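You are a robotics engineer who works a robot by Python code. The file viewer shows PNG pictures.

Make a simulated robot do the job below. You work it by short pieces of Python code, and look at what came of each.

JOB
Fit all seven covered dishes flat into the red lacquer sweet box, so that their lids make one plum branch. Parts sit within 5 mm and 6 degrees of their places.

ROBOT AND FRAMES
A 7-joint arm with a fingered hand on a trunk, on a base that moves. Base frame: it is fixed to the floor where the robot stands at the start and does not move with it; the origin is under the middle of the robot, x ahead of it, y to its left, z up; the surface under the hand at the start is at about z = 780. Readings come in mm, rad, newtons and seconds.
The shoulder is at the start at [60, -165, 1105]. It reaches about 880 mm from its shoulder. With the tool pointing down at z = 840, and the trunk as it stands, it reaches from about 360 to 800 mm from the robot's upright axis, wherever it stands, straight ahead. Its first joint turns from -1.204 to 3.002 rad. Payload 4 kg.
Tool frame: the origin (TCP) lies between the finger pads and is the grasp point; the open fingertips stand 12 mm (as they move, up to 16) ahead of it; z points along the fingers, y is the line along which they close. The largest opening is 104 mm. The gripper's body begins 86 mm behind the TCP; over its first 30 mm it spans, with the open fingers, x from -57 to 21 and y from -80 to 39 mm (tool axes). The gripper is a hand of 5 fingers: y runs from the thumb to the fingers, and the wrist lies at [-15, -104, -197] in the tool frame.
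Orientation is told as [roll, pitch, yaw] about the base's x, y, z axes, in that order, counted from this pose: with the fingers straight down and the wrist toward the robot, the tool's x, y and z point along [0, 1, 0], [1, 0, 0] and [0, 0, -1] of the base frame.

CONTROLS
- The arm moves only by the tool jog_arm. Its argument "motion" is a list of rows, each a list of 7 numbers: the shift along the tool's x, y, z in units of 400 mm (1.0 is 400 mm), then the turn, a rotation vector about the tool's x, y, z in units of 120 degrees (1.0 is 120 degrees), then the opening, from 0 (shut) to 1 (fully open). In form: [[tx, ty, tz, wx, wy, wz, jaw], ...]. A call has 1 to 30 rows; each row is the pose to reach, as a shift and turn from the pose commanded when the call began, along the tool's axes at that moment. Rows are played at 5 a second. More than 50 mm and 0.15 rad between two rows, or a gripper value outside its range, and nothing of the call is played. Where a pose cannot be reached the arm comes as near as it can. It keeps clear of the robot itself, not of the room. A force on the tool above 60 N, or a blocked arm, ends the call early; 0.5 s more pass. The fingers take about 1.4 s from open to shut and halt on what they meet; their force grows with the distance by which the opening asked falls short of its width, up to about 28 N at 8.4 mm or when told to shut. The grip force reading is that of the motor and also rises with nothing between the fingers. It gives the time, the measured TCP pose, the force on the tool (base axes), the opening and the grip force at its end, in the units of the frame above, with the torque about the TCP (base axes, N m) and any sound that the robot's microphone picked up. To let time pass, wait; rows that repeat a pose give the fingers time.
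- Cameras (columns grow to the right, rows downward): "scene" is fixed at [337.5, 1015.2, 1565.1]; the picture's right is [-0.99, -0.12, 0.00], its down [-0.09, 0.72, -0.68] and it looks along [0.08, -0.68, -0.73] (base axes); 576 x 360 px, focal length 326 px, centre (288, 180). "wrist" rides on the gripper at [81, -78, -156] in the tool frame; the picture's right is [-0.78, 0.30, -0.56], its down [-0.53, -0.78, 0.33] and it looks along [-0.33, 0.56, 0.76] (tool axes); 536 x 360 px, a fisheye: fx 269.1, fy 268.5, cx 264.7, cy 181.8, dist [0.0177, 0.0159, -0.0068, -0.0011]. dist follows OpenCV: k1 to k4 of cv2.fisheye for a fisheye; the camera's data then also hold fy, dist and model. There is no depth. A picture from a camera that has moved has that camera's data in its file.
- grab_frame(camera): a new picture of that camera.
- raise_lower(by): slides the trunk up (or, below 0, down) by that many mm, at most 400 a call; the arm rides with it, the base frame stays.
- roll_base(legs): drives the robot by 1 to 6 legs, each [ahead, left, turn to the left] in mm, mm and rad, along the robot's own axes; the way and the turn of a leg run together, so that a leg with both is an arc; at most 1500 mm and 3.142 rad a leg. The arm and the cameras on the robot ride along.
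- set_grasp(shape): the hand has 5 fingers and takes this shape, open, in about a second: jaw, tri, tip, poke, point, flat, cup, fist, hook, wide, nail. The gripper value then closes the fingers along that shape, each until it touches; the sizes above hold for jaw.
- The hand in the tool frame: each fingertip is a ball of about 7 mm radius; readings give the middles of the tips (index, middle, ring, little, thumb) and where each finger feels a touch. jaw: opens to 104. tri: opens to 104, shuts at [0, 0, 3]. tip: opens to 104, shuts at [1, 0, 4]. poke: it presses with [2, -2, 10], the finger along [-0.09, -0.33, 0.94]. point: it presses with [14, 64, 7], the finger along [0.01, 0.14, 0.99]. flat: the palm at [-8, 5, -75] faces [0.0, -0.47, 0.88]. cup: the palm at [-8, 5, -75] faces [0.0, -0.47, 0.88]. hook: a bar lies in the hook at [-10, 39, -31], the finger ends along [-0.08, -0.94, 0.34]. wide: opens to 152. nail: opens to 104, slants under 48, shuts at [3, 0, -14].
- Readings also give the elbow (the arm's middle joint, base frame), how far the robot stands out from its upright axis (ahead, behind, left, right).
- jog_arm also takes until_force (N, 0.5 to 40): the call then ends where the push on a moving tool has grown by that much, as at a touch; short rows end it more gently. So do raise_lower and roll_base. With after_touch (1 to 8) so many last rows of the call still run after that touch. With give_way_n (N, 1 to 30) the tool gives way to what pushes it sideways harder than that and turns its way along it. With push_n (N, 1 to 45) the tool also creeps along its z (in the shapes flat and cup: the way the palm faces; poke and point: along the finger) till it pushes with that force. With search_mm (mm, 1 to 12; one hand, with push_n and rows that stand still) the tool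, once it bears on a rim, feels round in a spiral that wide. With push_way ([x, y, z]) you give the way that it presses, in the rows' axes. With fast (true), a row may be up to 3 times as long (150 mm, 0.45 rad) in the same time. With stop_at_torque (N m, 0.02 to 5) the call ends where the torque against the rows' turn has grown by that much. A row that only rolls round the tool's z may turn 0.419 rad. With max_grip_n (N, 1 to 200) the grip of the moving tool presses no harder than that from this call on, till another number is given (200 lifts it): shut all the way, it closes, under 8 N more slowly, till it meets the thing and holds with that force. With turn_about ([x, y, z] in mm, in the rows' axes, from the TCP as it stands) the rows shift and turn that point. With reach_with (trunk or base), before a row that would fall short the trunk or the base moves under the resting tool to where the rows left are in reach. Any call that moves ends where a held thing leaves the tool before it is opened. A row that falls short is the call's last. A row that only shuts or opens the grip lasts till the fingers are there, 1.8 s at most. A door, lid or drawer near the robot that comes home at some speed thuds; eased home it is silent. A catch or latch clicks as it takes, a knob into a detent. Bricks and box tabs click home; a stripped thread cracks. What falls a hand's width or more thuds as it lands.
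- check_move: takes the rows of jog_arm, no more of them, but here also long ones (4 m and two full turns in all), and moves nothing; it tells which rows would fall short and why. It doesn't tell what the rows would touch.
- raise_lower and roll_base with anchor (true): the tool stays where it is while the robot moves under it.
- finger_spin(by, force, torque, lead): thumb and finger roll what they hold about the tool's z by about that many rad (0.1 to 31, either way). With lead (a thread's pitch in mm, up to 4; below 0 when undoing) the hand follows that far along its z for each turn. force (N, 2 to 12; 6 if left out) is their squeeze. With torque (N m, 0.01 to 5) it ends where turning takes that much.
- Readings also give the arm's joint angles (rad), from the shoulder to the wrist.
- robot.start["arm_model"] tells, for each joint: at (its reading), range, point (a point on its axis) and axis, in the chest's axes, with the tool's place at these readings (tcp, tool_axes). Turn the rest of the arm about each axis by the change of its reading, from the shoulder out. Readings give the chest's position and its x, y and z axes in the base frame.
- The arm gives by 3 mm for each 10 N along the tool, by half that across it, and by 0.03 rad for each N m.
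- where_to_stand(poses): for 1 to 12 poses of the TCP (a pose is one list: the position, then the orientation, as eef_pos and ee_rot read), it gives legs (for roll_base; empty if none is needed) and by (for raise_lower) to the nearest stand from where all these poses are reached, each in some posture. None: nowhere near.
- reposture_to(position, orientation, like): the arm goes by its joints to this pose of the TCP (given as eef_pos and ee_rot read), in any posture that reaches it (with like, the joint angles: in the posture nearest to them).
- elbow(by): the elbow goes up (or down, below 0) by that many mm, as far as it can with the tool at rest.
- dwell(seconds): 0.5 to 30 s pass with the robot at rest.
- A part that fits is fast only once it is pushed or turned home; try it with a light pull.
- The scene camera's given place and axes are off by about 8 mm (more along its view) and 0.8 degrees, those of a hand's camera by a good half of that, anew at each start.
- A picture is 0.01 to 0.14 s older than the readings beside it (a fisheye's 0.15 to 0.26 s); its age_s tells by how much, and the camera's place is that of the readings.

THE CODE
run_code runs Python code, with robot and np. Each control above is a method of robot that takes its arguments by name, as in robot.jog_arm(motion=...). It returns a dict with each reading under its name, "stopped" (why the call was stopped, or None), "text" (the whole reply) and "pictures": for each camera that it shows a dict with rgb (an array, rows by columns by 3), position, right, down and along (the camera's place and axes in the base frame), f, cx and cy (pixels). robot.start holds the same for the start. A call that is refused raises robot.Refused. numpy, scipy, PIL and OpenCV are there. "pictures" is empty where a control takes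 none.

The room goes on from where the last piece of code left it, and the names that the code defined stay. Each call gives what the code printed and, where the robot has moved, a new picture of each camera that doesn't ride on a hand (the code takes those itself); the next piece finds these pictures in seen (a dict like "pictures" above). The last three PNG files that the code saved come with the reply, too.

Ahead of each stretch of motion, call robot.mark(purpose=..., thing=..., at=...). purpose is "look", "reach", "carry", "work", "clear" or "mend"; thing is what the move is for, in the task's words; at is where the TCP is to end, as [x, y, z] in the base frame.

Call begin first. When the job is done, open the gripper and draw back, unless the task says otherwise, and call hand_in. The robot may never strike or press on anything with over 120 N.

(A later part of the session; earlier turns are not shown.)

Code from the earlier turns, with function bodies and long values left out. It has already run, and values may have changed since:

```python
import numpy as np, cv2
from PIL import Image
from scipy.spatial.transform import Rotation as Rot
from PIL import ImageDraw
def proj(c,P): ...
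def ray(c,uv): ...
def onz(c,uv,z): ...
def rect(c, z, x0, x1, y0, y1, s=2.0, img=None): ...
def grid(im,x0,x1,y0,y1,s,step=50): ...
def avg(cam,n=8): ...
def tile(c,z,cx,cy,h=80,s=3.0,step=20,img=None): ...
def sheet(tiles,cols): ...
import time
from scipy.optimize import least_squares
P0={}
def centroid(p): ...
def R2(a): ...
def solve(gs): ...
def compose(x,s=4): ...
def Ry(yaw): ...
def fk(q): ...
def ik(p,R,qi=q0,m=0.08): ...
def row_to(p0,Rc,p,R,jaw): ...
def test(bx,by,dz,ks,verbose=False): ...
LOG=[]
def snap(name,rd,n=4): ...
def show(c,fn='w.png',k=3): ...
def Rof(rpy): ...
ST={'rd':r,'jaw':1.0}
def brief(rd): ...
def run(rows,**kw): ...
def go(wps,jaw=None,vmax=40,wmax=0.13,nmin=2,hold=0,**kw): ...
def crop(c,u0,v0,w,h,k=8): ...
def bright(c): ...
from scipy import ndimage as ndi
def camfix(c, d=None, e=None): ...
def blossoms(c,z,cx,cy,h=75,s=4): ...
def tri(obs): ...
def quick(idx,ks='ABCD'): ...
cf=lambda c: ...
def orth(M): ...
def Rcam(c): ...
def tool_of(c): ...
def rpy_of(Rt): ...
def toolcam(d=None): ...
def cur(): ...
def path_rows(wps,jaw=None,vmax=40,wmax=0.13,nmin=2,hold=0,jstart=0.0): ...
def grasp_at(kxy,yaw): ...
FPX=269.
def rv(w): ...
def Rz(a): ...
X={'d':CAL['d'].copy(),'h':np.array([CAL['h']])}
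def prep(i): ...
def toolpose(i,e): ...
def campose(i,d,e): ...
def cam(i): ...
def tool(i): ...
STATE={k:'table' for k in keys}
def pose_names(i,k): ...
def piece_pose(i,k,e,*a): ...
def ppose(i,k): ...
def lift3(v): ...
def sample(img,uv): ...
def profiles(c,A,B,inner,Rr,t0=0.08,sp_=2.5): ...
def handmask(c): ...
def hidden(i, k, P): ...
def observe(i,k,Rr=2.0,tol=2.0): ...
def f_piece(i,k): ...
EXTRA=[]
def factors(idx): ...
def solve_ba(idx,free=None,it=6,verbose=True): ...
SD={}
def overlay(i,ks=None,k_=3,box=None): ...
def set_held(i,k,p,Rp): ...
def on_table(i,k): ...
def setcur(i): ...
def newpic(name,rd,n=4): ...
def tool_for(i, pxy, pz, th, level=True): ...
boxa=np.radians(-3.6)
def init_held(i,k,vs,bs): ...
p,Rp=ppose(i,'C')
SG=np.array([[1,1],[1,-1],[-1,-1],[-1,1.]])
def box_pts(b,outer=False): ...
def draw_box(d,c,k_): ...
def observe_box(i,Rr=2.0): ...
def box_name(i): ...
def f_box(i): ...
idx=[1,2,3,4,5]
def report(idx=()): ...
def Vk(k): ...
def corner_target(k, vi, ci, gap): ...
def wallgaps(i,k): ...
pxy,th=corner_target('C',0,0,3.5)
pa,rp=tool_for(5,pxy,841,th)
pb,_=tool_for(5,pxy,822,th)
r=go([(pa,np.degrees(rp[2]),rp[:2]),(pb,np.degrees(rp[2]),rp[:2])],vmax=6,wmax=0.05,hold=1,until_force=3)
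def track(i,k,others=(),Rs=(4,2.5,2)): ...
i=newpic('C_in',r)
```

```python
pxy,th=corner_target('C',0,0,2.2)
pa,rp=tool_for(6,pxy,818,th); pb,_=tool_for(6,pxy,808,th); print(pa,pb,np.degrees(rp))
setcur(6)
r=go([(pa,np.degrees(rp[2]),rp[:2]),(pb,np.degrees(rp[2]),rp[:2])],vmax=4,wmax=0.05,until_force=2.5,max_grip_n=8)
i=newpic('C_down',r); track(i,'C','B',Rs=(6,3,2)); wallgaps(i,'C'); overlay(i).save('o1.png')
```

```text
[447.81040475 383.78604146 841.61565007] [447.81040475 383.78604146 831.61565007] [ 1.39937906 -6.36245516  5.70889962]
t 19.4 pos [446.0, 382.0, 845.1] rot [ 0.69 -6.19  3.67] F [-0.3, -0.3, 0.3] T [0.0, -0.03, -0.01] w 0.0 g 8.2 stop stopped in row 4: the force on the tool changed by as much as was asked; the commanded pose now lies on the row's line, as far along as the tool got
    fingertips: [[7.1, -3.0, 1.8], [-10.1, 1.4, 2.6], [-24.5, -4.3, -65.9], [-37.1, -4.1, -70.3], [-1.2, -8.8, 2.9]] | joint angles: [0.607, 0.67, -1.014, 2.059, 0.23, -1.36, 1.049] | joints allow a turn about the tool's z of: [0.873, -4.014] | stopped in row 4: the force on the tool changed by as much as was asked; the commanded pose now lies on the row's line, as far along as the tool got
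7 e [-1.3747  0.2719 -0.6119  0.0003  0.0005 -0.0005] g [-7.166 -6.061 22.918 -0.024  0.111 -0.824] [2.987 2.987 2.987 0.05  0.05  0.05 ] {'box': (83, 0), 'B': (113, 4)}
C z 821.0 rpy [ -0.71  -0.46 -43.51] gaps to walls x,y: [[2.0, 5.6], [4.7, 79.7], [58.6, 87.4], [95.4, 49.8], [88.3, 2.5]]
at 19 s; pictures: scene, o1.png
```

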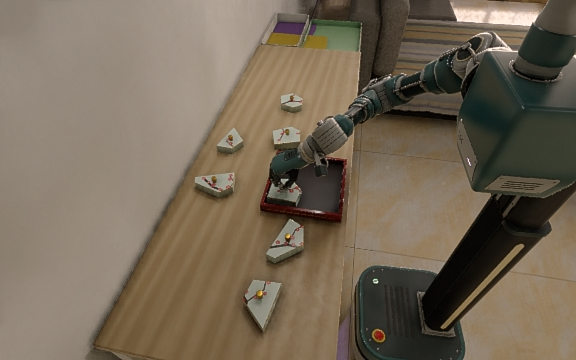

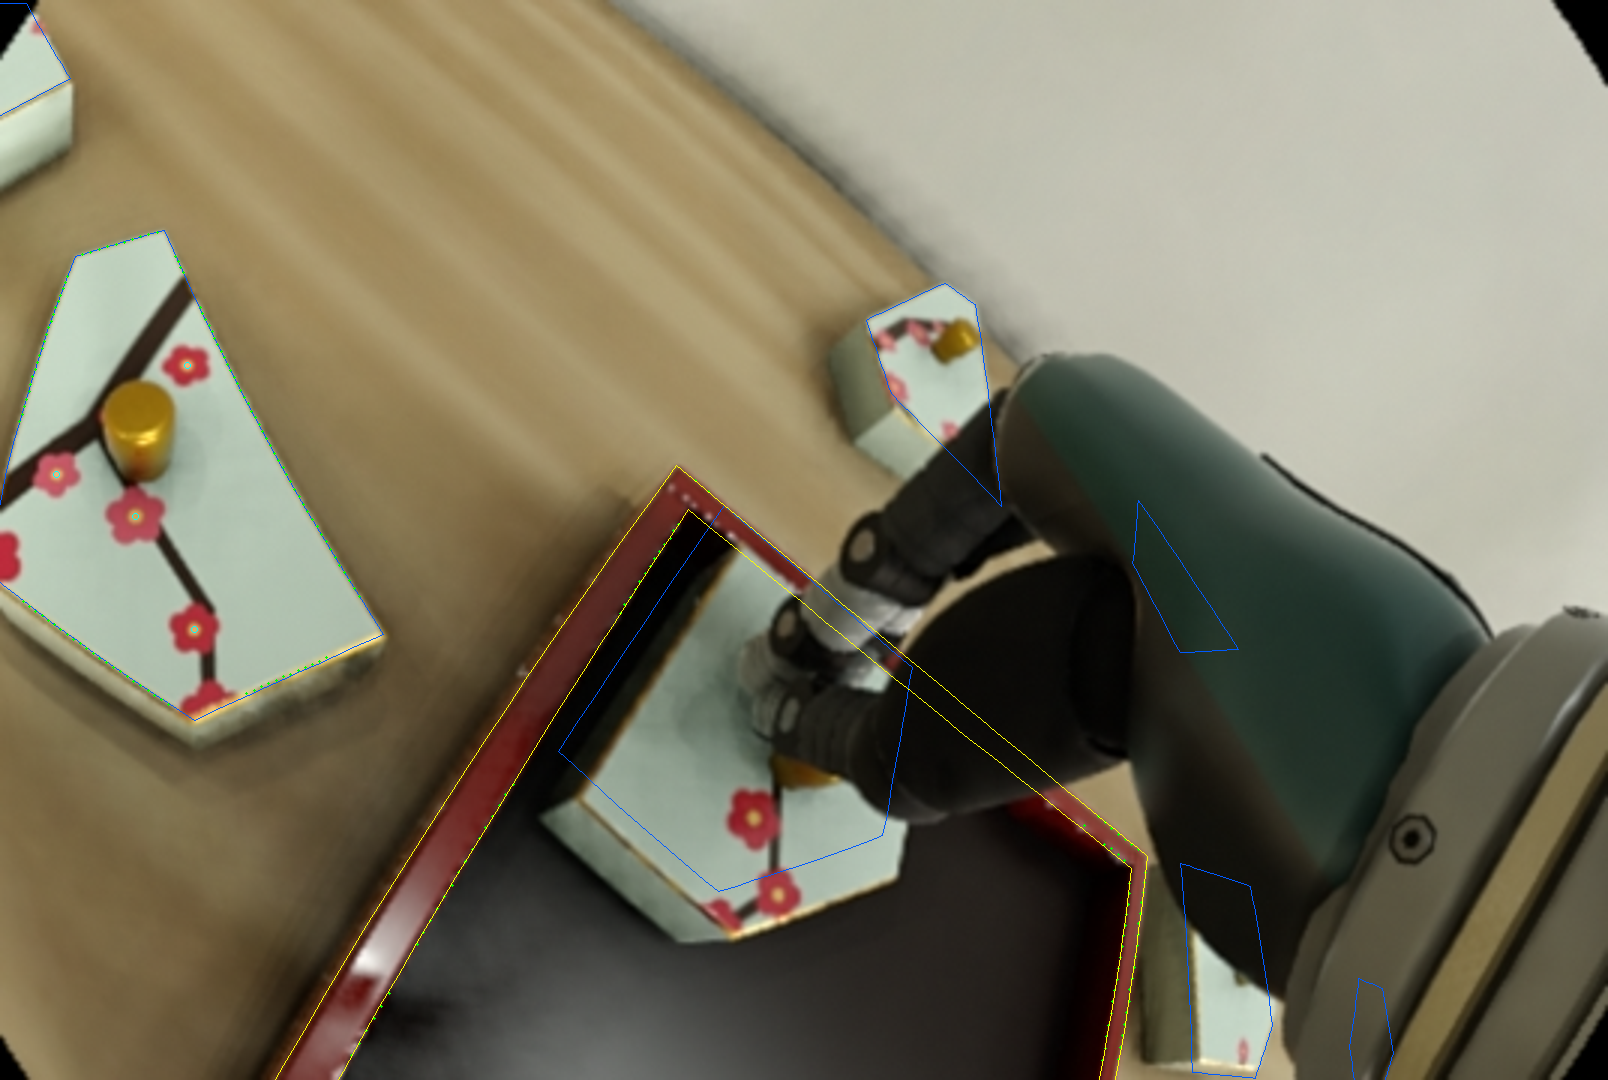

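```python
init_held(7,'C',{0:(738,548),4:(580,798),3:(732,937),2:(897,877)},{1:(753,818),2:(778,894)})
p,Rp=ppose(7,'C'); print(p,np.degrees(Rot.from_matrix(Rp).as_euler('xyz')))
X['hb']=np.array([812.]); X['pC0']=np.r_[p[:2],np.arctan2(Rp[1,0],Rp[0,0])]
STATE['C']='pC0'; LOG[7]['state']['C']='pC0'; X.pop('g7')
for Rr in(3,2):
    observe(7,'C',Rr,Rr+1); solve_ba([7],free=['pC0','hb','e7'])
idx=[1,2,3,4,5,6,7]
for j in idx: LOG[j]['obs'].pop('D',None)
solve_ba(idx); report(idx); print(X['pC0'],X['hb']); wallgaps(7,'C'); print(tool(7)[0])
overlay(7).save('o1.png')
# knob shape from the side view of B
c7=cam(7); Image.fromarray(bright(c7).astype(np.uint8)[115:175,20:80]).resize((840,840),Image.BICUBIC).save('z.png')
```

```text
[-16.16  -13.776  24.23   -0.027   0.129  -0.842] [ 0.5  0.1 -0.7  0.   1.4 -0.5 -0.2 -0.1 -0.5  0.1 -0.5  0.4]
[436.82107053 365.83046841 818.79764144] [ -1.55063643   0.09410692 -44.51073675]
cost 44.4 it 1
cost 46.2 it 1
cost 243.9 it 4
d [-3.8446  7.8522  6.3757  0.0064  0.0108 -0.0069] [0.561  0.5911 1.1962 0.0022 0.0018 0.0022] h [808.2] [1.3]
box [380.407 311.087  -0.057 110.773 110.773 808.96   10.079] [1.042 0.889 0.003 0.488 0.385 1.37  0.169]
1 [ 0.8893 -0.535  -0.6698 -0.0006 -0.0007 -0.0005] {'B': (60, 5), 'C': (58, 3), 'box': (71, 0)} []
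2 [ 1.1043 -1.1029 -0.0806 -0.0009 -0.0003  0.0001] {'A': (71, 1), 'B': (94, 5), 'C': (80, 3)} []
3 [0.0327 0.3341 0.2096 0.001  0.0002 0.0011] {'A': (83, 2), 'B': (85, 3), 'C': (75, 3)} []
4 [-0.7485  1.3003  0.6803 -0.0003 -0.      0.0006] {'A': (76, 2), 'B': (87, 2), 'C': (59, 2)} [-0.428 -1.08  16.781  0.001 -0.001 -0.838]
5 [-0.2372 -0.1024  0.1374  0.0002 -0.0002 -0.0009] {'C': (66, 2), 'A': (15, 0), 'B': (110, 4), 'box': (98, 0)} [-5.365 -3.282 22.984  0.006  0.097 -0.731]
6 [-0.2914  0.1158  0.0969 -0.0004  0.0002 -0.0003] {'C': (62, 2), 'box': (97, 0), 'B': (98, 4)} [-7.173 -6.024 21.959 -0.03   0.11  -0.825]
7 [-0.749  -0.0105 -0.3738  0.0006  0.0002  0.0002] {'box': (83, 0), 'B': (113, 4), 'C': (43, 0)} []
[437.11465554 363.36361188  -0.77257714] [812.5489338]
C z 812.5 rpy [  0.     0.   -44.27] gaps to walls x,y: [[8.0, 18.5], [11.8, 92.4], [65.9, 99.3], [101.9, 61.2], [94.1, 14.2]]
[447.46993034 382.1519773  844.76210438]
at 19 s; pictures: o1.png, z.png
```

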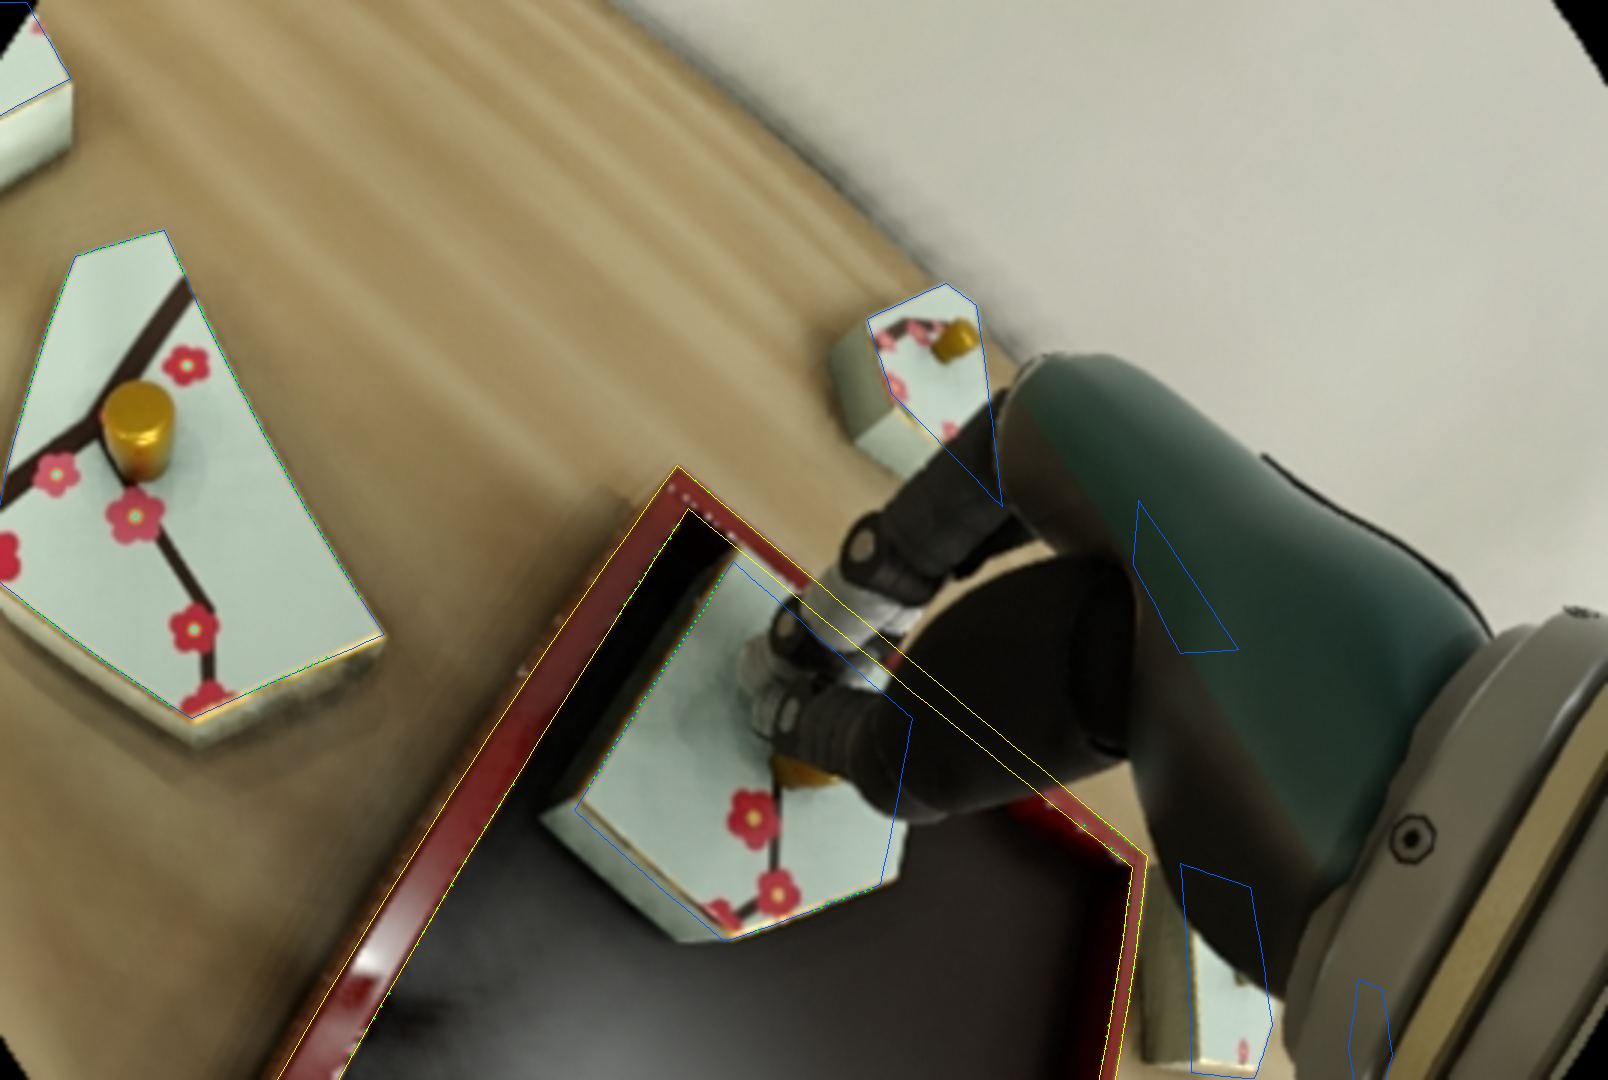

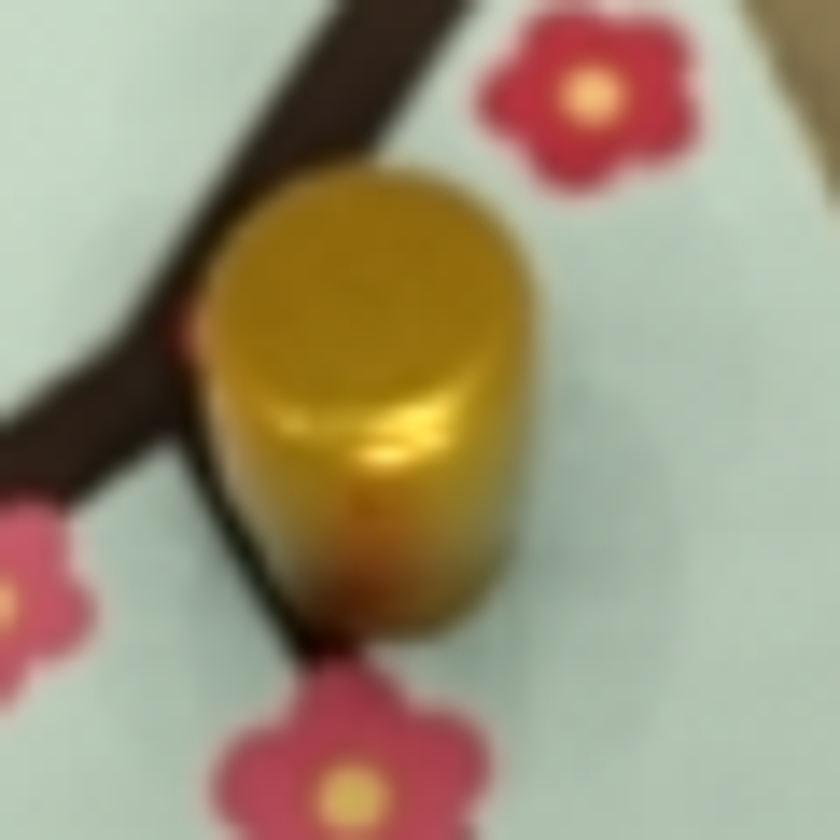

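```python
X['hb']=np.array([820.]); X['pC0']=np.r_[436.8,365.8,np.radians(-44.5)]
for Rr in(3,2,2):
    observe(7,'C',Rr,Rr+1); solve_ba([7],free=['pC0','hb','e7'])
solve_ba(idx); report(idx); print(X['pC0'],X['hb'],SD['hb']); wallgaps(7,'C'); print(tool(7)[0])
overlay(7,box=(150,140,330,330),k_=6).save('o1.png')
# knob silhouette fit on gold pixels
def knob_fit(k,pics,x0=None,shape=None):
    data=[]
    for i in pics:
        c=cam(i); p,Rp=ppose(i,k); data.append((c,p,Rp))
    an=np.linspace(0,2*np.pi,48,endpoint=False); cs=np.c_[np.cos(an),np.sin(an)]
    def hull(x,c,p,Rp):
        P=np.vstack([np.c_[x[:2]+cs*r_,np.full(48,z_)] for r_,z_ in[(x[2],0),(x[3],x[4]-2),(x[3]-1.2,x[4])]])@Rp.T+p
        uv=proj(c,P).astype(np.float32); return cv2.convexHull(uv)[:,0]
    x=np.r_[(0,0) if x0 is None else x0,(5.5,7.5,21) if shape is None else shape]
    for Rr in(5,3,2):
        pts=[]
        for c,p,Rp in data:
            H=hull(x,c,p,Rp).astype(float); H2=np.roll(H,-1,0); seg=np.linalg.norm(H2-H,axis=1); cum=np.r_[0,np.cumsum(seg)]; out=[]; m=handmask(c)
            for t in np.arange(0,cum[-1],1.5):
                j=np.searchsorted(cum,t,'right')-1; T=(H2[j]-H[j])/seg[j]; q=H[j]+T*(t-cum[j]); N=np.array([T[1],-T[0]]); N*=np.sign(N@(q-H.mean(0)))
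                if not(6<q[0]<530 and 6<q[1]<354) or m[int(q[1]),int(q[0])]: continue
                s=np.arange(-Rr-3,Rr+3.01,.25); pr=sample(c['rgb'].astype(np.float32),(q+s[:,None]*N)[None])[0]
                sig=pr[:,2]; g=np.gradient(sig); w=np.nonzero(np.abs(s)<=Rr)[0]; a=w[np.argmax(g[w])]
                ci,co=pr[a-8],pr[a+10]
                if a in(w[0],w[-1]) or ci[2]>0.55*ci[0] or ci[1]<0.55*ci[0] or co[1]<co[0] or co[2]<60: continue
                out.append(q+s[a]*N)
            pts.append(np.array(out))
        def res(y):
            xx=y if shape is None else np.r_[y,shape]
            return np.concatenate([[cv2.pointPolygonTest(H_,(float(u),float(v)),True) for u,v in q] for (c,p,Rp),q in zip(data,pts) for H_ in[hull(xx,c,p,Rp)]])
        o=least_squares(lambda y:res(y-100),(x if shape is None else x[:2])+100,diff_step=5e-4,loss='soft_l1',f_scale=.4); x[:len(o.x)]=o.x-100
    print(k,'knob',x.round(2),[len(q) for q in pts],np.std(o.fun).round(2)); return x
kB=knob_fit('B',[2,3,5,6,7],(3,-3)); kA=knob_fit('A',[2,3,4],(-1,1)); kC=knob_fit('C',[1,2,3])
```

```text
cost 32.5 it 3
cost 34.0 it 1
cost 32.9 it 1
cost 249.5 it 4
d [-3.856   7.8586  6.3611  0.0064  0.0109 -0.0069] [0.5609 0.5907 1.1956 0.0022 0.0018 0.0022] h [808.2] [1.3]
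box [380.401 311.098  -0.057 110.769 110.769 808.963  10.08 ] [1.042 0.889 0.003 0.488 0.385 1.369 0.169]
1 [ 0.8806 -0.5323 -0.6666 -0.0006 -0.0007 -0.0004] {'B': (60, 5), 'C': (58, 3), 'box': (71, 0)} []
2 [ 1.1022 -1.1073 -0.0789 -0.0009 -0.0003  0.0001] {'A': (71, 1), 'B': (94, 5), 'C': (80, 3)} []
3 [0.0373 0.3345 0.2112 0.0009 0.0002 0.0011] {'A': (83, 2), 'B': (85, 3), 'C': (75, 3)} []
4 [-0.7435  1.3     0.6923 -0.0003 -0.      0.0006] {'A': (76, 2), 'B': (87, 2), 'C': (59, 2)} [-0.424 -1.073 16.794  0.002 -0.001 -0.837]
5 [-0.2372 -0.1009  0.1295  0.0003 -0.0002 -0.0009] {'C': (66, 2), 'A': (15, 0), 'B': (110, 4), 'box': (98, 0)} [-5.326 -3.309 22.938  0.009  0.097 -0.731]
6 [-0.2891  0.1156  0.0911 -0.0004  0.0002 -0.0003] {'C': (62, 2), 'box': (97, 0), 'B': (98, 4)} [-7.177 -6.007 21.989 -0.029  0.11  -0.824]
7 [-0.7501 -0.0109 -0.3787  0.0006  0.0001  0.0002] {'box': (83, 0), 'B': (113, 4), 'C': (63, 2)} []
[437.22857687 365.46691554  -0.77541398] [821.43097584] [1.39123916]
C z 821.4 rpy [  0.     0.   -44.43] gaps to walls x,y: [[8.0, 16.5], [11.9, 90.5], [66.1, 97.2], [102.0, 59.0], [94.0, 12.0]]
[447.46885543 382.15156004 844.75718336]
B knob [ 3.29 -3.14  6.04  7.8  20.43] [22, 26, 24, 28, 26] 0.52
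A knob [ 1.4  -1.32  6.35  7.8  19.68] [26, 38, 45] 0.28
C knob [ 1.21 -0.82  6.13  7.77 20.48] [19, 29, 39] 0.36
at 19 s; pictures: o1.png
```

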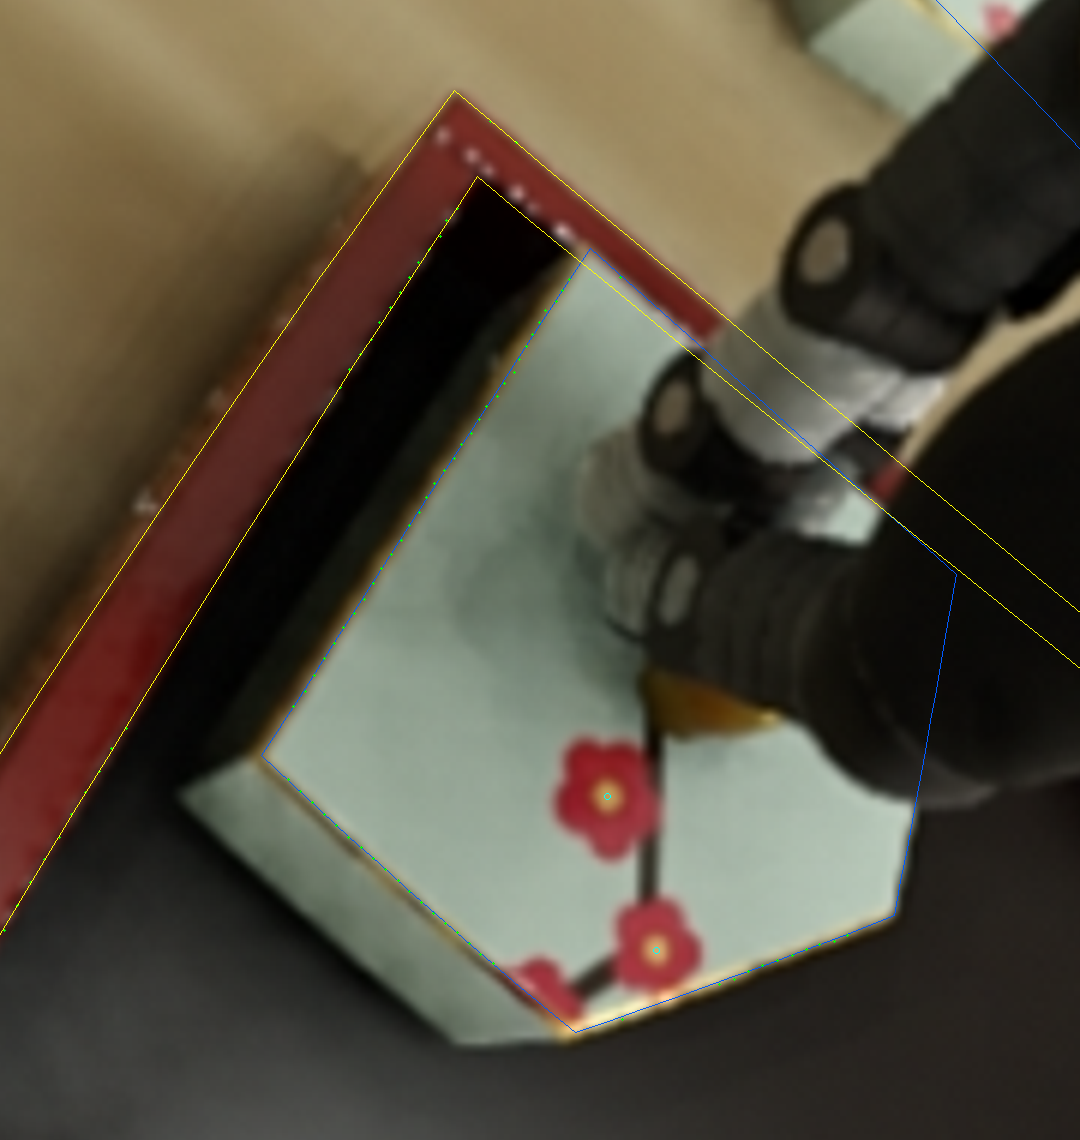

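```python
KN={'A':kA[:2],'B':kB[:2],'C':kC[:2]}; KSH=(6.2,7.8,20.3)
def knob_w(i,k):
    p,Rp=ppose(i,k); return p+Rp@np.r_[KN[k],0]
kw=knob_w(7,'C'); print(kw)
robot.mark(purpose='mend',thing='covered dish in the far left corner',at=[kw[0],kw[1],kw[2]+15])
setcur(7); p0,_=cur(); rp0=ST['pose'][1]
r=go([(p0+[0,2,14],3.7,rp0[:2]*0.7),([kw[0],kw[1],868],5)],vmax=14,wmax=0.06)
r=robot.set_grasp(shape='tip'); ST['rd']=r; ST['jaw']=1.0; brief(r)
i=newpic('C_re1',r)
def locate(i,ks,Rs=(4,2.5,2),free=()):
    for Rr in Rs:
        observe_box(i,Rr)
        for k in ks: observe(i,k,Rr,Rr+1)
        solve_ba([i],free=[f'e{i}',*free],verbose=False)
    print(i,'e',X[f'e{i}'].round(4),{k:(len(o['E']),len(o['bi'])) for k,o in LOG[i]['obs'].items()},'tool',tool(i)[0].round(1),np.degrees(rpy_of(tool(i)[1])).round(2),[X[n].round(3) for n in free])
locate(i,'BC'); overlay(i).save('o1.png')
```

```text
[437.52235208 364.0326755  821.43097584]
t 20.8 pos [436.7, 363.5, 867.9] rot [0.11 0.11 4.98] F [-0.1, -0.3, -0.2] T [0.03, -0.01, -0.02] w 0.0 g 8.1 stop None
    fingertips: [[6.9, -1.4, 2.2], [-8.8, 0.9, 1.1], [-24.5, -4.3, -65.9], [-37.1, -4.1, -70.3], [-1.2, -7.7, 2.8]] | joint angles: [0.661, 0.707, -0.958, 2.091, 0.426, -1.449, 0.972] | joints allow a turn about the tool's z of: [0.698, -4.014]
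t 21.7 pos [436.9, 363.4, 867.8] rot [0.11 0.11 4.87] F [0.1, 0.5, -0.2] T [-0.03, -0.01, 0.03] w 96.7 g 0.0 stop None
    fingertips: [[1.4, 56.3, 3.2], [-9.0, -6.6, -43.7], [-24.6, -7.7, -59.1], [-36.6, -8.0, -64.1], [0.0, -55.2, 3.0]] | joint angles: [0.661, 0.707, -0.958, 2.089, 0.426, -1.449, 0.972]
8 e [ 0.3928  0.369  -0.4931 -0.0008 -0.     -0.0017] {'box': (136, 0), 'B': (104, 4), 'C': (92, 3)} tool [437.2 364.5 866.5] [0.14 0.04 4.9 ] []
at 22 s; pictures: scene, o1.png
```

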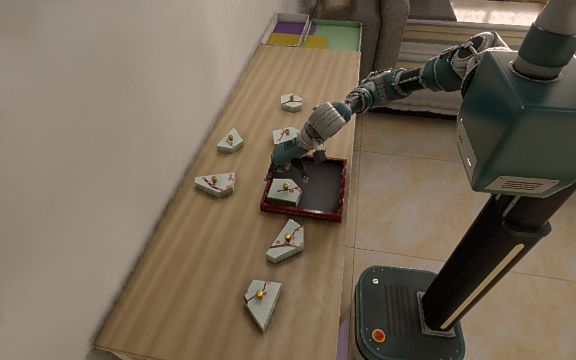

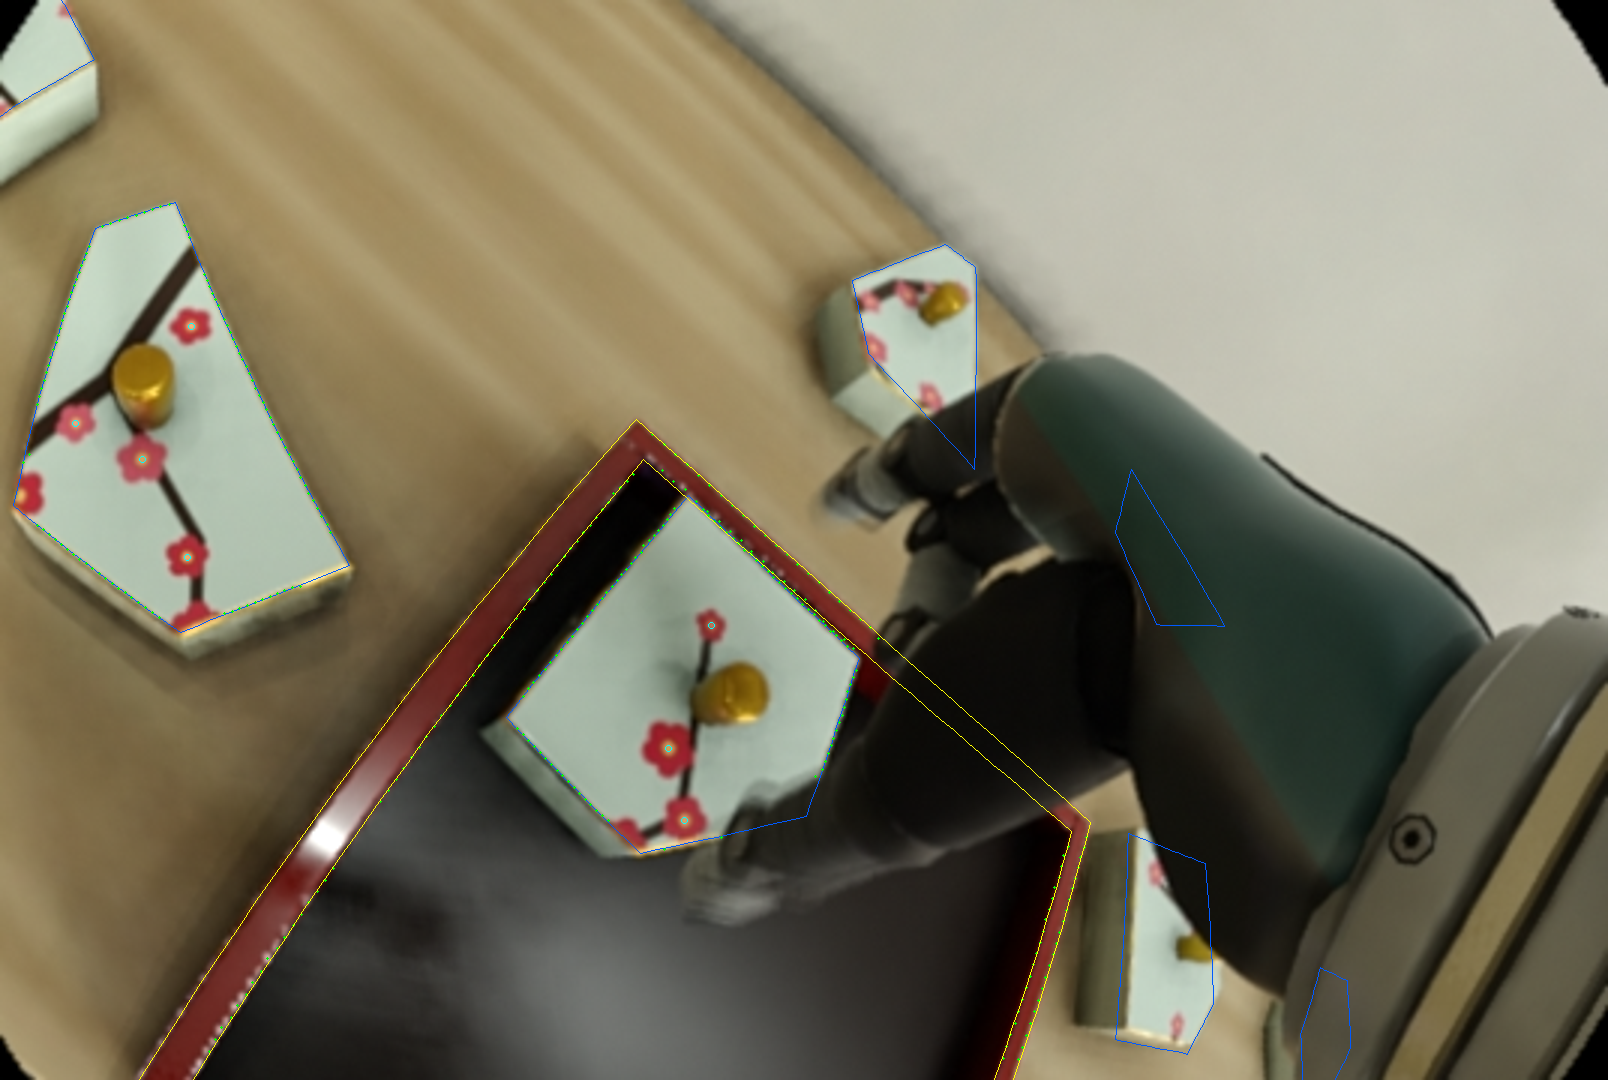

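```python
def snap(name,rd,n=4):
    time.sleep(1.0); robot.grab_frame(camera='wrist')
    ps=[robot.grab_frame(camera='wrist')['pictures']['wrist'] for _ in range(n)]
    c=dict(ps[-1]); st=np.array([p['rgb'] for p in ps],np.float32); c['rgb']=st.mean(0)
    a=st/st.mean((1,2,3),keepdims=True)*128; dm=np.abs(ndi.gaussian_filter((a[0]-a[-1]).mean(-1),1)).max()
    if dm>12: print('frames differ',dm); c['rgb']=st[-1]
    c['name']=name; c['p']=np.array(rd['eef_pos'],float); c['rpy']=np.array(rd['ee_rot'],float); c['tips']=np.array(rd['fingertips']); c['rd']={k:v for k,v in rd.items() if k!='pictures'}
    LOG.append(c); return c
LOG.pop(); i=newpic('C_re1',r); locate(i,'BC')
idx=[1,2,3,4,5,6,7,8]; solve_ba(idx); report(); print(X['pC0'],X['hb'])
kC=knob_fit('C',[1,2,3,8],KN['C'],KSH); KN['C']=kC[:2]
def grasp_at(kw,yaw): return np.array(kw)+[0,0,15]-Ry(np.radians(yaw))@np.array([0.4,0,0])
kw=knob_w(8,'C'); pg=grasp_at(kw,5); setcur(8); print(pg,cur()[0])
rows=path_rows([(pg,5)],jaw=0.3,vmax=12,nmin=6)
rows+=[rows[-1][:6]+[0.0]]
r=run(rows,max_grip_n=7)
STATE['C']='held'; X['g8']=np.zeros(6)
i=newpic('C_grip2',r); X.pop('g8'); locate(i,'B'); set_held(i,'C',*ppose(8,'C'))
def knob_in_tool(i,k):
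    p,Rp=ppose(i,k); tp,Rt=tool(i); z=(tp[2]-3.5-p[2]); print('knob axis at the fingertips, tool frame',(Rt.T@(p+Rp@np.r_[KN[k],z]-tp)).round(2),'height over lid',z.round(1))
track(i,'C','B'); knob_in_tool(i,'C'); wallgaps(i,'C'); overlay(i).save('o1.png')
```

```text
8 e [ 0.4151  0.414  -0.3745 -0.0006 -0.0002 -0.0017] {'box': (137, 0), 'B': (106, 4), 'C': (90, 3)} tool [437.3 364.5 866.5] [0.15 0.03 4.9 ] []
cost 329.9 it 4
d [-4.039   7.8062  6.1029  0.0063  0.0118 -0.0065] [0.5482 0.5623 1.1774 0.002  0.0017 0.002 ] h [808.3] [1.3]
box [380.428 311.308  -0.058 110.65  110.65  809.469   9.712] [0.988 0.843 0.003 0.465 0.355 1.341 0.133]
[437.18325917 365.45766694  -0.77343835] [821.69822295]
C knob [ 1.14 -0.85  6.2   7.8  20.3 ] [19, 29, 40, 39] 0.41
[437.43890476 363.65823564 836.69822295] [437.22341988 364.45411264 866.56008084]
t 25.5 pos [436.5, 364.2, 838.0] rot [0.11 0.11 4.87] F [0.9, -0.3, 0.2] T [-0.01, 0.0, -0.02] w 11.4 g 7.6 stop None
    fingertips: [[1.9, 10.4, 4.1], [-8.6, -4.1, -52.0], [-25.3, -6.5, -59.7], [-36.3, -6.7, -65.8], [0.1, -14.9, 3.5]] | touch: [[0.5, 6.7, 4.0], -, -, -, [-0.2, -9.4, 3.6]] | joint angles: [0.614, 0.702, -0.979, 2.044, 0.374, -1.381, 0.976] | joints allow a turn about the tool's z of: [0.873, -3.84]
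9 e [-0.6597 -0.11   -1.1637  0.0015  0.0007  0.0015] {'box': (99, 0), 'B': (106, 4)} tool [437.9 363.9 837.5] [ 0.18 -0.01  4.92] []
9 e [-0.6308 -0.1009 -1.1594  0.0015  0.0006  0.0017] g [ 1.557 -3.033 15.604 -0.     0.007 -0.857] [0.15  0.149 0.29  0.012 0.005 0.003] {'box': (113, 0), 'B': (106, 4), 'C': (70, 3)}
knob axis at the fingertips, tool frame [ 0.15 -2.84  3.5 ] height over lid 12.1
C z 821.9 rpy [ -0.21   0.38 -44.16] gaps to walls x,y: [[10.7, 16.6], [14.1, 90.6], [68.2, 97.7], [104.5, 59.7], [96.8, 12.5]]
at 25 s; pictures: scene, o1.png
```

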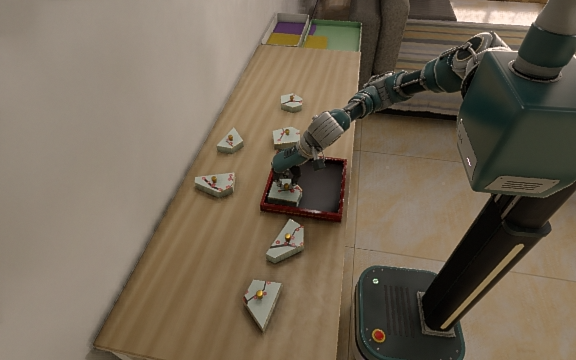

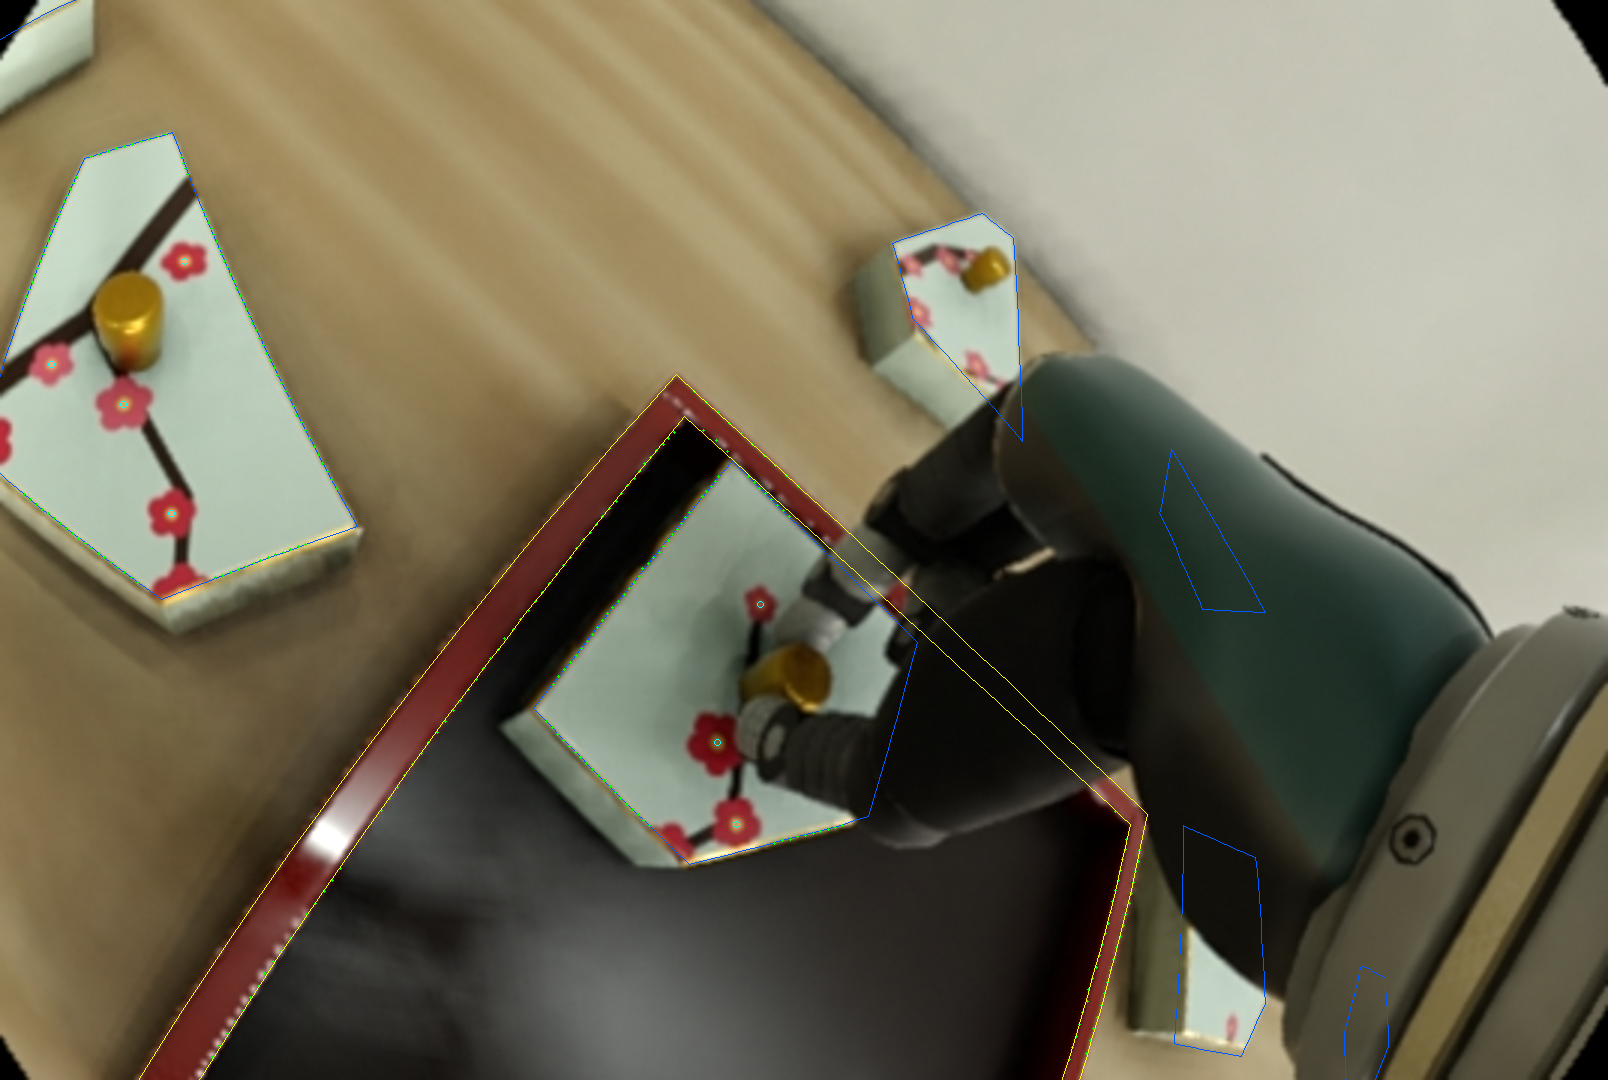

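```python
def side_profile(i,k,j,off=0.0):
    # unwrap side face j onto its own vertical plane
    c=cam(i); p,Rp=ppose(i,k); V=lift3(Vk(k)); A,B=V[j],V[(j+1)%len(V)]; L=np.linalg.norm(B-A); T=(B-A)/L; N=np.array([T[1],-T[0],0]); N*=np.sign(N@A)
    cl=Rp.T@(c['position']-p); slope=((cl-A)@N)/cl[2]
    s=np.arange(-8,L+8,0.2); z=np.arange(6,-40,-0.2)
    P=A+N*off+s[None,:,None]*T+z[:,None,None]*np.array([0,0,1.])
    return sample(bright(c).astype(np.float32),proj(c,P@Rp.T+p)),slope,L,s,z
rows_=[];ims=[]
for i_ in [2,3,4,5,6,7,8,9]:
    for k in 'ABC':
        if k not in LOG[i_]['obs']: continue
        for j in range(len(Vk(k))):
            if (LOG[i_]['obs'][k]['E']==j).sum()<6: continue
            im,sl,L,s,z=side_profile(i_,k,j)
            if sl<0.2: continue
            pr=im[:,(s>0.25*L)&(s<0.75*L),2].mean(1); g=-np.gradient(pr); w=(z<-18); a=np.nonzero(w)[0][np.argmax(g[w])]
            w2=(z<0.0)&(z>-10); a2=np.nonzero(w2)[0][np.argmax(-g[w2])]
            rows_.append((i_,k,j,round(sl,2),round(z[a],1),round(z[a2],1),round(g[a],1)))
            if (i_,k) in[(4,'A'),(7,'C'),(5,'C'),(9,'B')]:
                I=Image.fromarray(np.clip(im,0,255).astype(np.uint8)); d=ImageDraw.Draw(I); d.rectangle([40,30,40+L*5,30+28*5],outline=(0,90,255)); ims.append(I)
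for r_ in rows_: print(r_)
Wd=sum(I.size[0] for I in ims); O=Image.new('RGB',(Wd,230)); x=0
for I in ims: O.paste(I,(x,0)); x+=I.size[0]
O.save('z.png')
```

```text
(2, 'A', 2, np.float64(0.47), np.float64(-28.8), np.float64(-4.2), np.float32(4.2))
(2, 'C', 3, np.float64(0.23), np.float64(-33.2), np.float64(-8.6), np.float32(1.9))
(3, 'A', 2, np.float64(0.69), np.float64(-28.0), np.float64(-2.8), np.float32(6.4))
(3, 'C', 3, np.float64(0.3), np.float64(-31.2), np.float64(-5.4), np.float32(3.0))
(4, 'A', 2, np.float64(0.8), np.float64(-28.0), np.float64(-2.2), np.float32(6.5))
(4, 'C', 3, np.float64(0.34), np.float64(-30.8), np.float64(-4.0), np.float32(3.6))
(5, 'A', 2, np.float64(1.03), np.float64(-28.6), np.float64(-2.0), np.float32(5.9))
(5, 'B', 1, np.float64(0.22), np.float64(-18.0), np.float64(-9.6), np.float32(0.6))
(5, 'C', 3, np.float64(0.4), np.float64(-30.2), np.float64(-3.8), np.float32(6.1))
(5, 'C', 4, np.float64(0.24), np.float64(-33.4), np.float64(-6.8), np.float32(1.5))
(6, 'B', 1, np.float64(0.21), np.float64(-29.4), np.float64(-9.0), np.float32(0.6))
(6, 'C', 3, np.float64(0.42), np.float64(-28.8), np.float64(-3.4), np.float32(4.2))
(7, 'B', 1, np.float64(0.25), np.float64(-18.0), np.float64(-7.6), np.float32(0.7))
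(7, 'C', 3, np.float64(0.41), np.float64(-29.6), np.float64(-3.6), np.float32(3.8))
(7, 'C', 4, np.float64(0.23), np.float64(-29.8), np.float64(-9.8), np.float32(0.4))
(8, 'B', 1, np.float64(0.27), np.float64(-29.2), np.float64(-7.8), np.float32(0.7))
(8, 'C', 3, np.float64(0.3), np.float64(-30.2), np.float64(-4.8), np.float32(2.3))
(9, 'B', 1, np.float64(0.32), np.float64(-18.0), np.float64(-5.8), np.float32(0.9))
(9, 'C', 3, np.float64(0.35), np.float64(-29.2), np.float64(-4.0), np.float32(3.2))
at 25 s; pictures: none, as the robot has not moved
```

```python
pxy,th=corner_target('C',0,0,1.5)
hb=X['hb'][0]
pa,rp=tool_for(9,pxy,hb+3.5,th,False); setcur(9); p0,_=cur(); print(pa,np.degrees(rp))
robot.mark(purpose='carry',thing='covered dish in the far left corner',at=[pa[0],pa[1],pa[2]-3.5])
r=go([(p0+[1,1,3.5],5.2),(pa,np.degrees(rp[2]))],vmax=5,wmax=0.03,until_force=3)
i=newpic('C_in3',r); track(i,'C','B'); knob_in_tool(i,'C'); wallgaps(i,'C'); overlay(i,box=(130,100,350,330),k_=5).save('o1.png')
```

```text
[449.67346517 376.25938436 840.80247134] [0.         0.         7.62667746]
t 27.0 pos [448.6, 375.9, 841.9] rot [-0.29 -0.17  7.79] F [-0.7, 0.2, -1.1] T [0.0, 0.03, 0.01] w 9.9 g 7.2 stop None
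    fingertips: [[1.9, 10.4, 4.1], [-9.3, -2.9, -58.3], [-24.8, -3.8, -65.5], [-36.3, -5.9, -70.2], [0.1, -16.6, 3.5]] | touch: [[0.0, 5.5, 3.8], -, -, -, [0.2, -9.6, 2.3]] | joint angles: [0.648, 0.67, -0.988, 2.007, 0.394, -1.365, 0.923] | joints allow a turn about the tool's z of: [0.873, -3.84]
10 e [-0.4389 -1.0703  1.6536  0.0002 -0.0001  0.0007] g [ 1.183 -3.333 16.505 -0.019  0.037 -0.86 ] [0.149 0.149 0.311 0.012 0.005 0.003] {'C': (65, 3), 'box': (108, 0), 'B': (116, 4)}
knob axis at the fingertips, tool frame [ 0.01 -2.76  3.48] height over lid 13.0
C z 824.7 rpy [ -2.29   0.35 -41.62] gaps to walls x,y: [[2.2, 3.6], [2.4, 77.7], [56.0, 87.2], [94.0, 50.8], [88.4, 3.3]]
at 27 s; pictures: scene, o1.png
```

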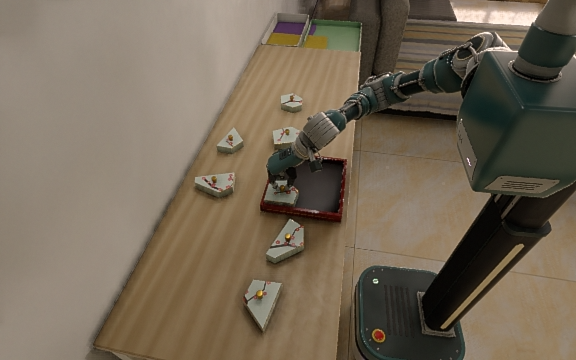

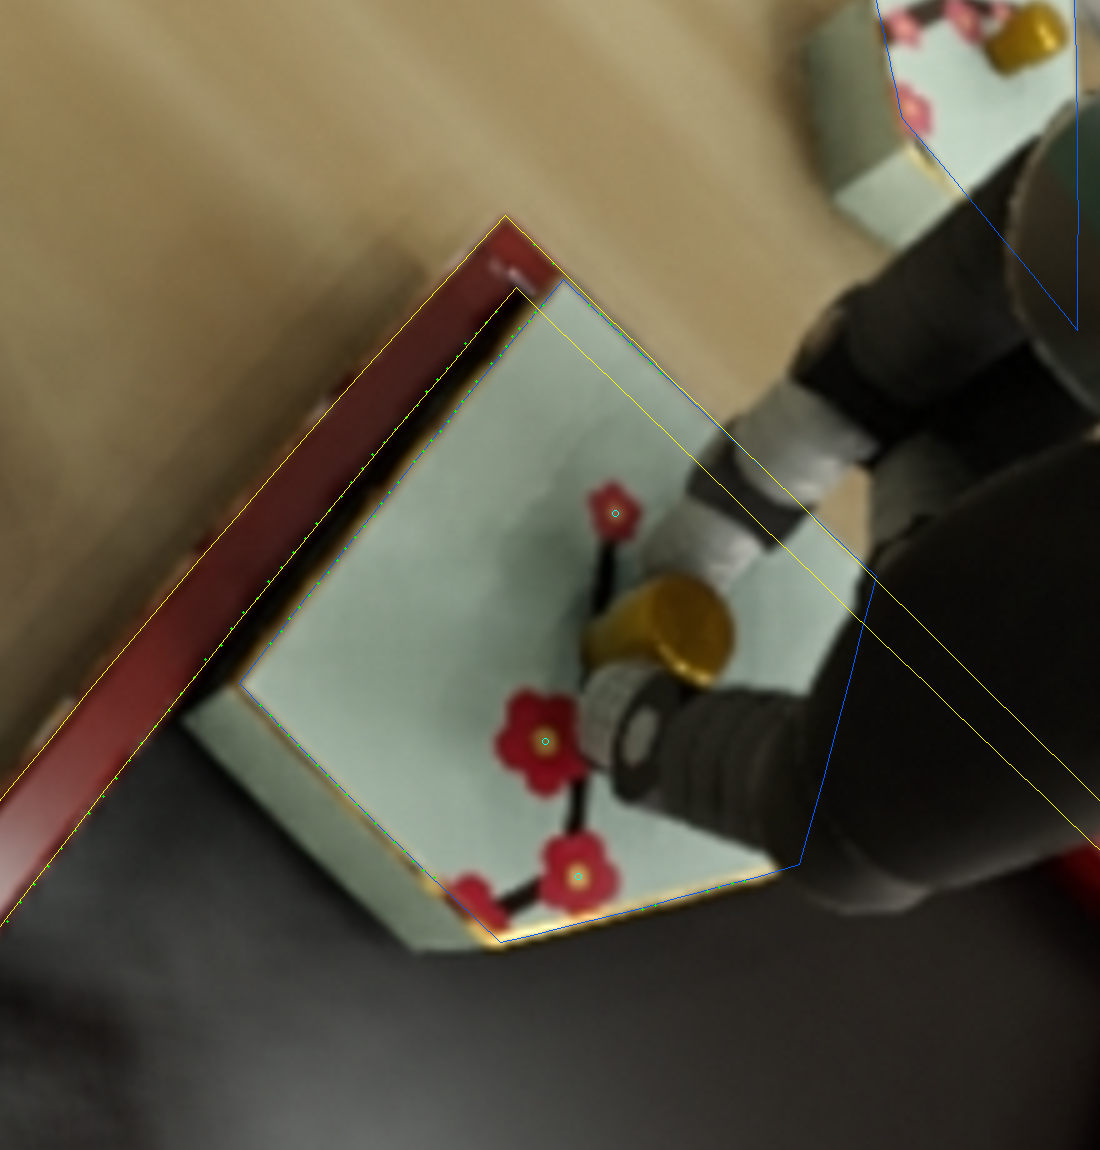

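```python
pxy,th=corner_target('C',0,0,0.7)
p,Rp=ppose(10,'C'); setcur(10); p0,_=cur(); rp0=ST['pose'][1]
dth_=th-np.arctan2(Rp[1,0],Rp[0,0]); dp=np.r_[pxy-p[:2],0]; print(dp,np.degrees(dth_))
y=np.degrees(rp0[2]+dth_)
r=go([(p0+dp+[0,0,-2],y,rp0[:2]),(p0+dp+[0,0,hb-p[2]-1.0],y,rp0[:2])],vmax=2,nmin=4,until_force=4)
i=newpic('C_down3',r); track(i,'C','B'); knob_in_tool(i,'C'); wallgaps(i,'C'); print(tool(i)[0]-p0); overlay(i,box=(130,100,350,330),k_=5).save('o1.png')
```

```text
[1.75696694 2.63293769 0.        ] 0.1570724268826084
t 28.1 pos [448.8, 377.6, 838.7] rot [-0.06 -0.23  8.08] F [-0.2, -0.8, 1.6] T [0.01, -0.03, -0.02] w 9.8 g 6.8 stop None
    fingertips: [[1.9, 10.4, 4.1], [-9.3, -2.9, -58.3], [-24.8, -3.8, -65.5], [-36.3, -5.9, -70.2], [0.1, -16.6, 3.5]] | touch: [[0.3, 4.5, 3.7], -, -, -, [0.0, -9.8, 2.7]] | joint angles: [0.646, 0.665, -0.991, 1.995, 0.391, -1.351, 0.915] | joints allow a turn about the tool's z of: [0.873, -3.84]
11 e [ 0.6475 -1.0902 -0.0386 -0.0004 -0.0002  0.0012] g [ 0.891 -3.439 16.447 -0.009  0.014 -0.869] [0.149 0.145 0.294 0.012 0.005 0.003] {'C': (70, 3), 'box': (79, 0), 'B': (116, 4)}
knob axis at the fingertips, tool frame [-0.41 -3.17  3.47] height over lid 13.0
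C z 821.6 rpy [ -0.83  -0.13 -41.65] gaps to walls x,y: [[1.0, 0.7], [1.2, 74.9], [54.9, 84.3], [92.8, 47.9], [87.2, 0.4]]
[ 1.39494459  3.12924092 -3.21281874]
at 28 s; pictures: scene, o1.png
```

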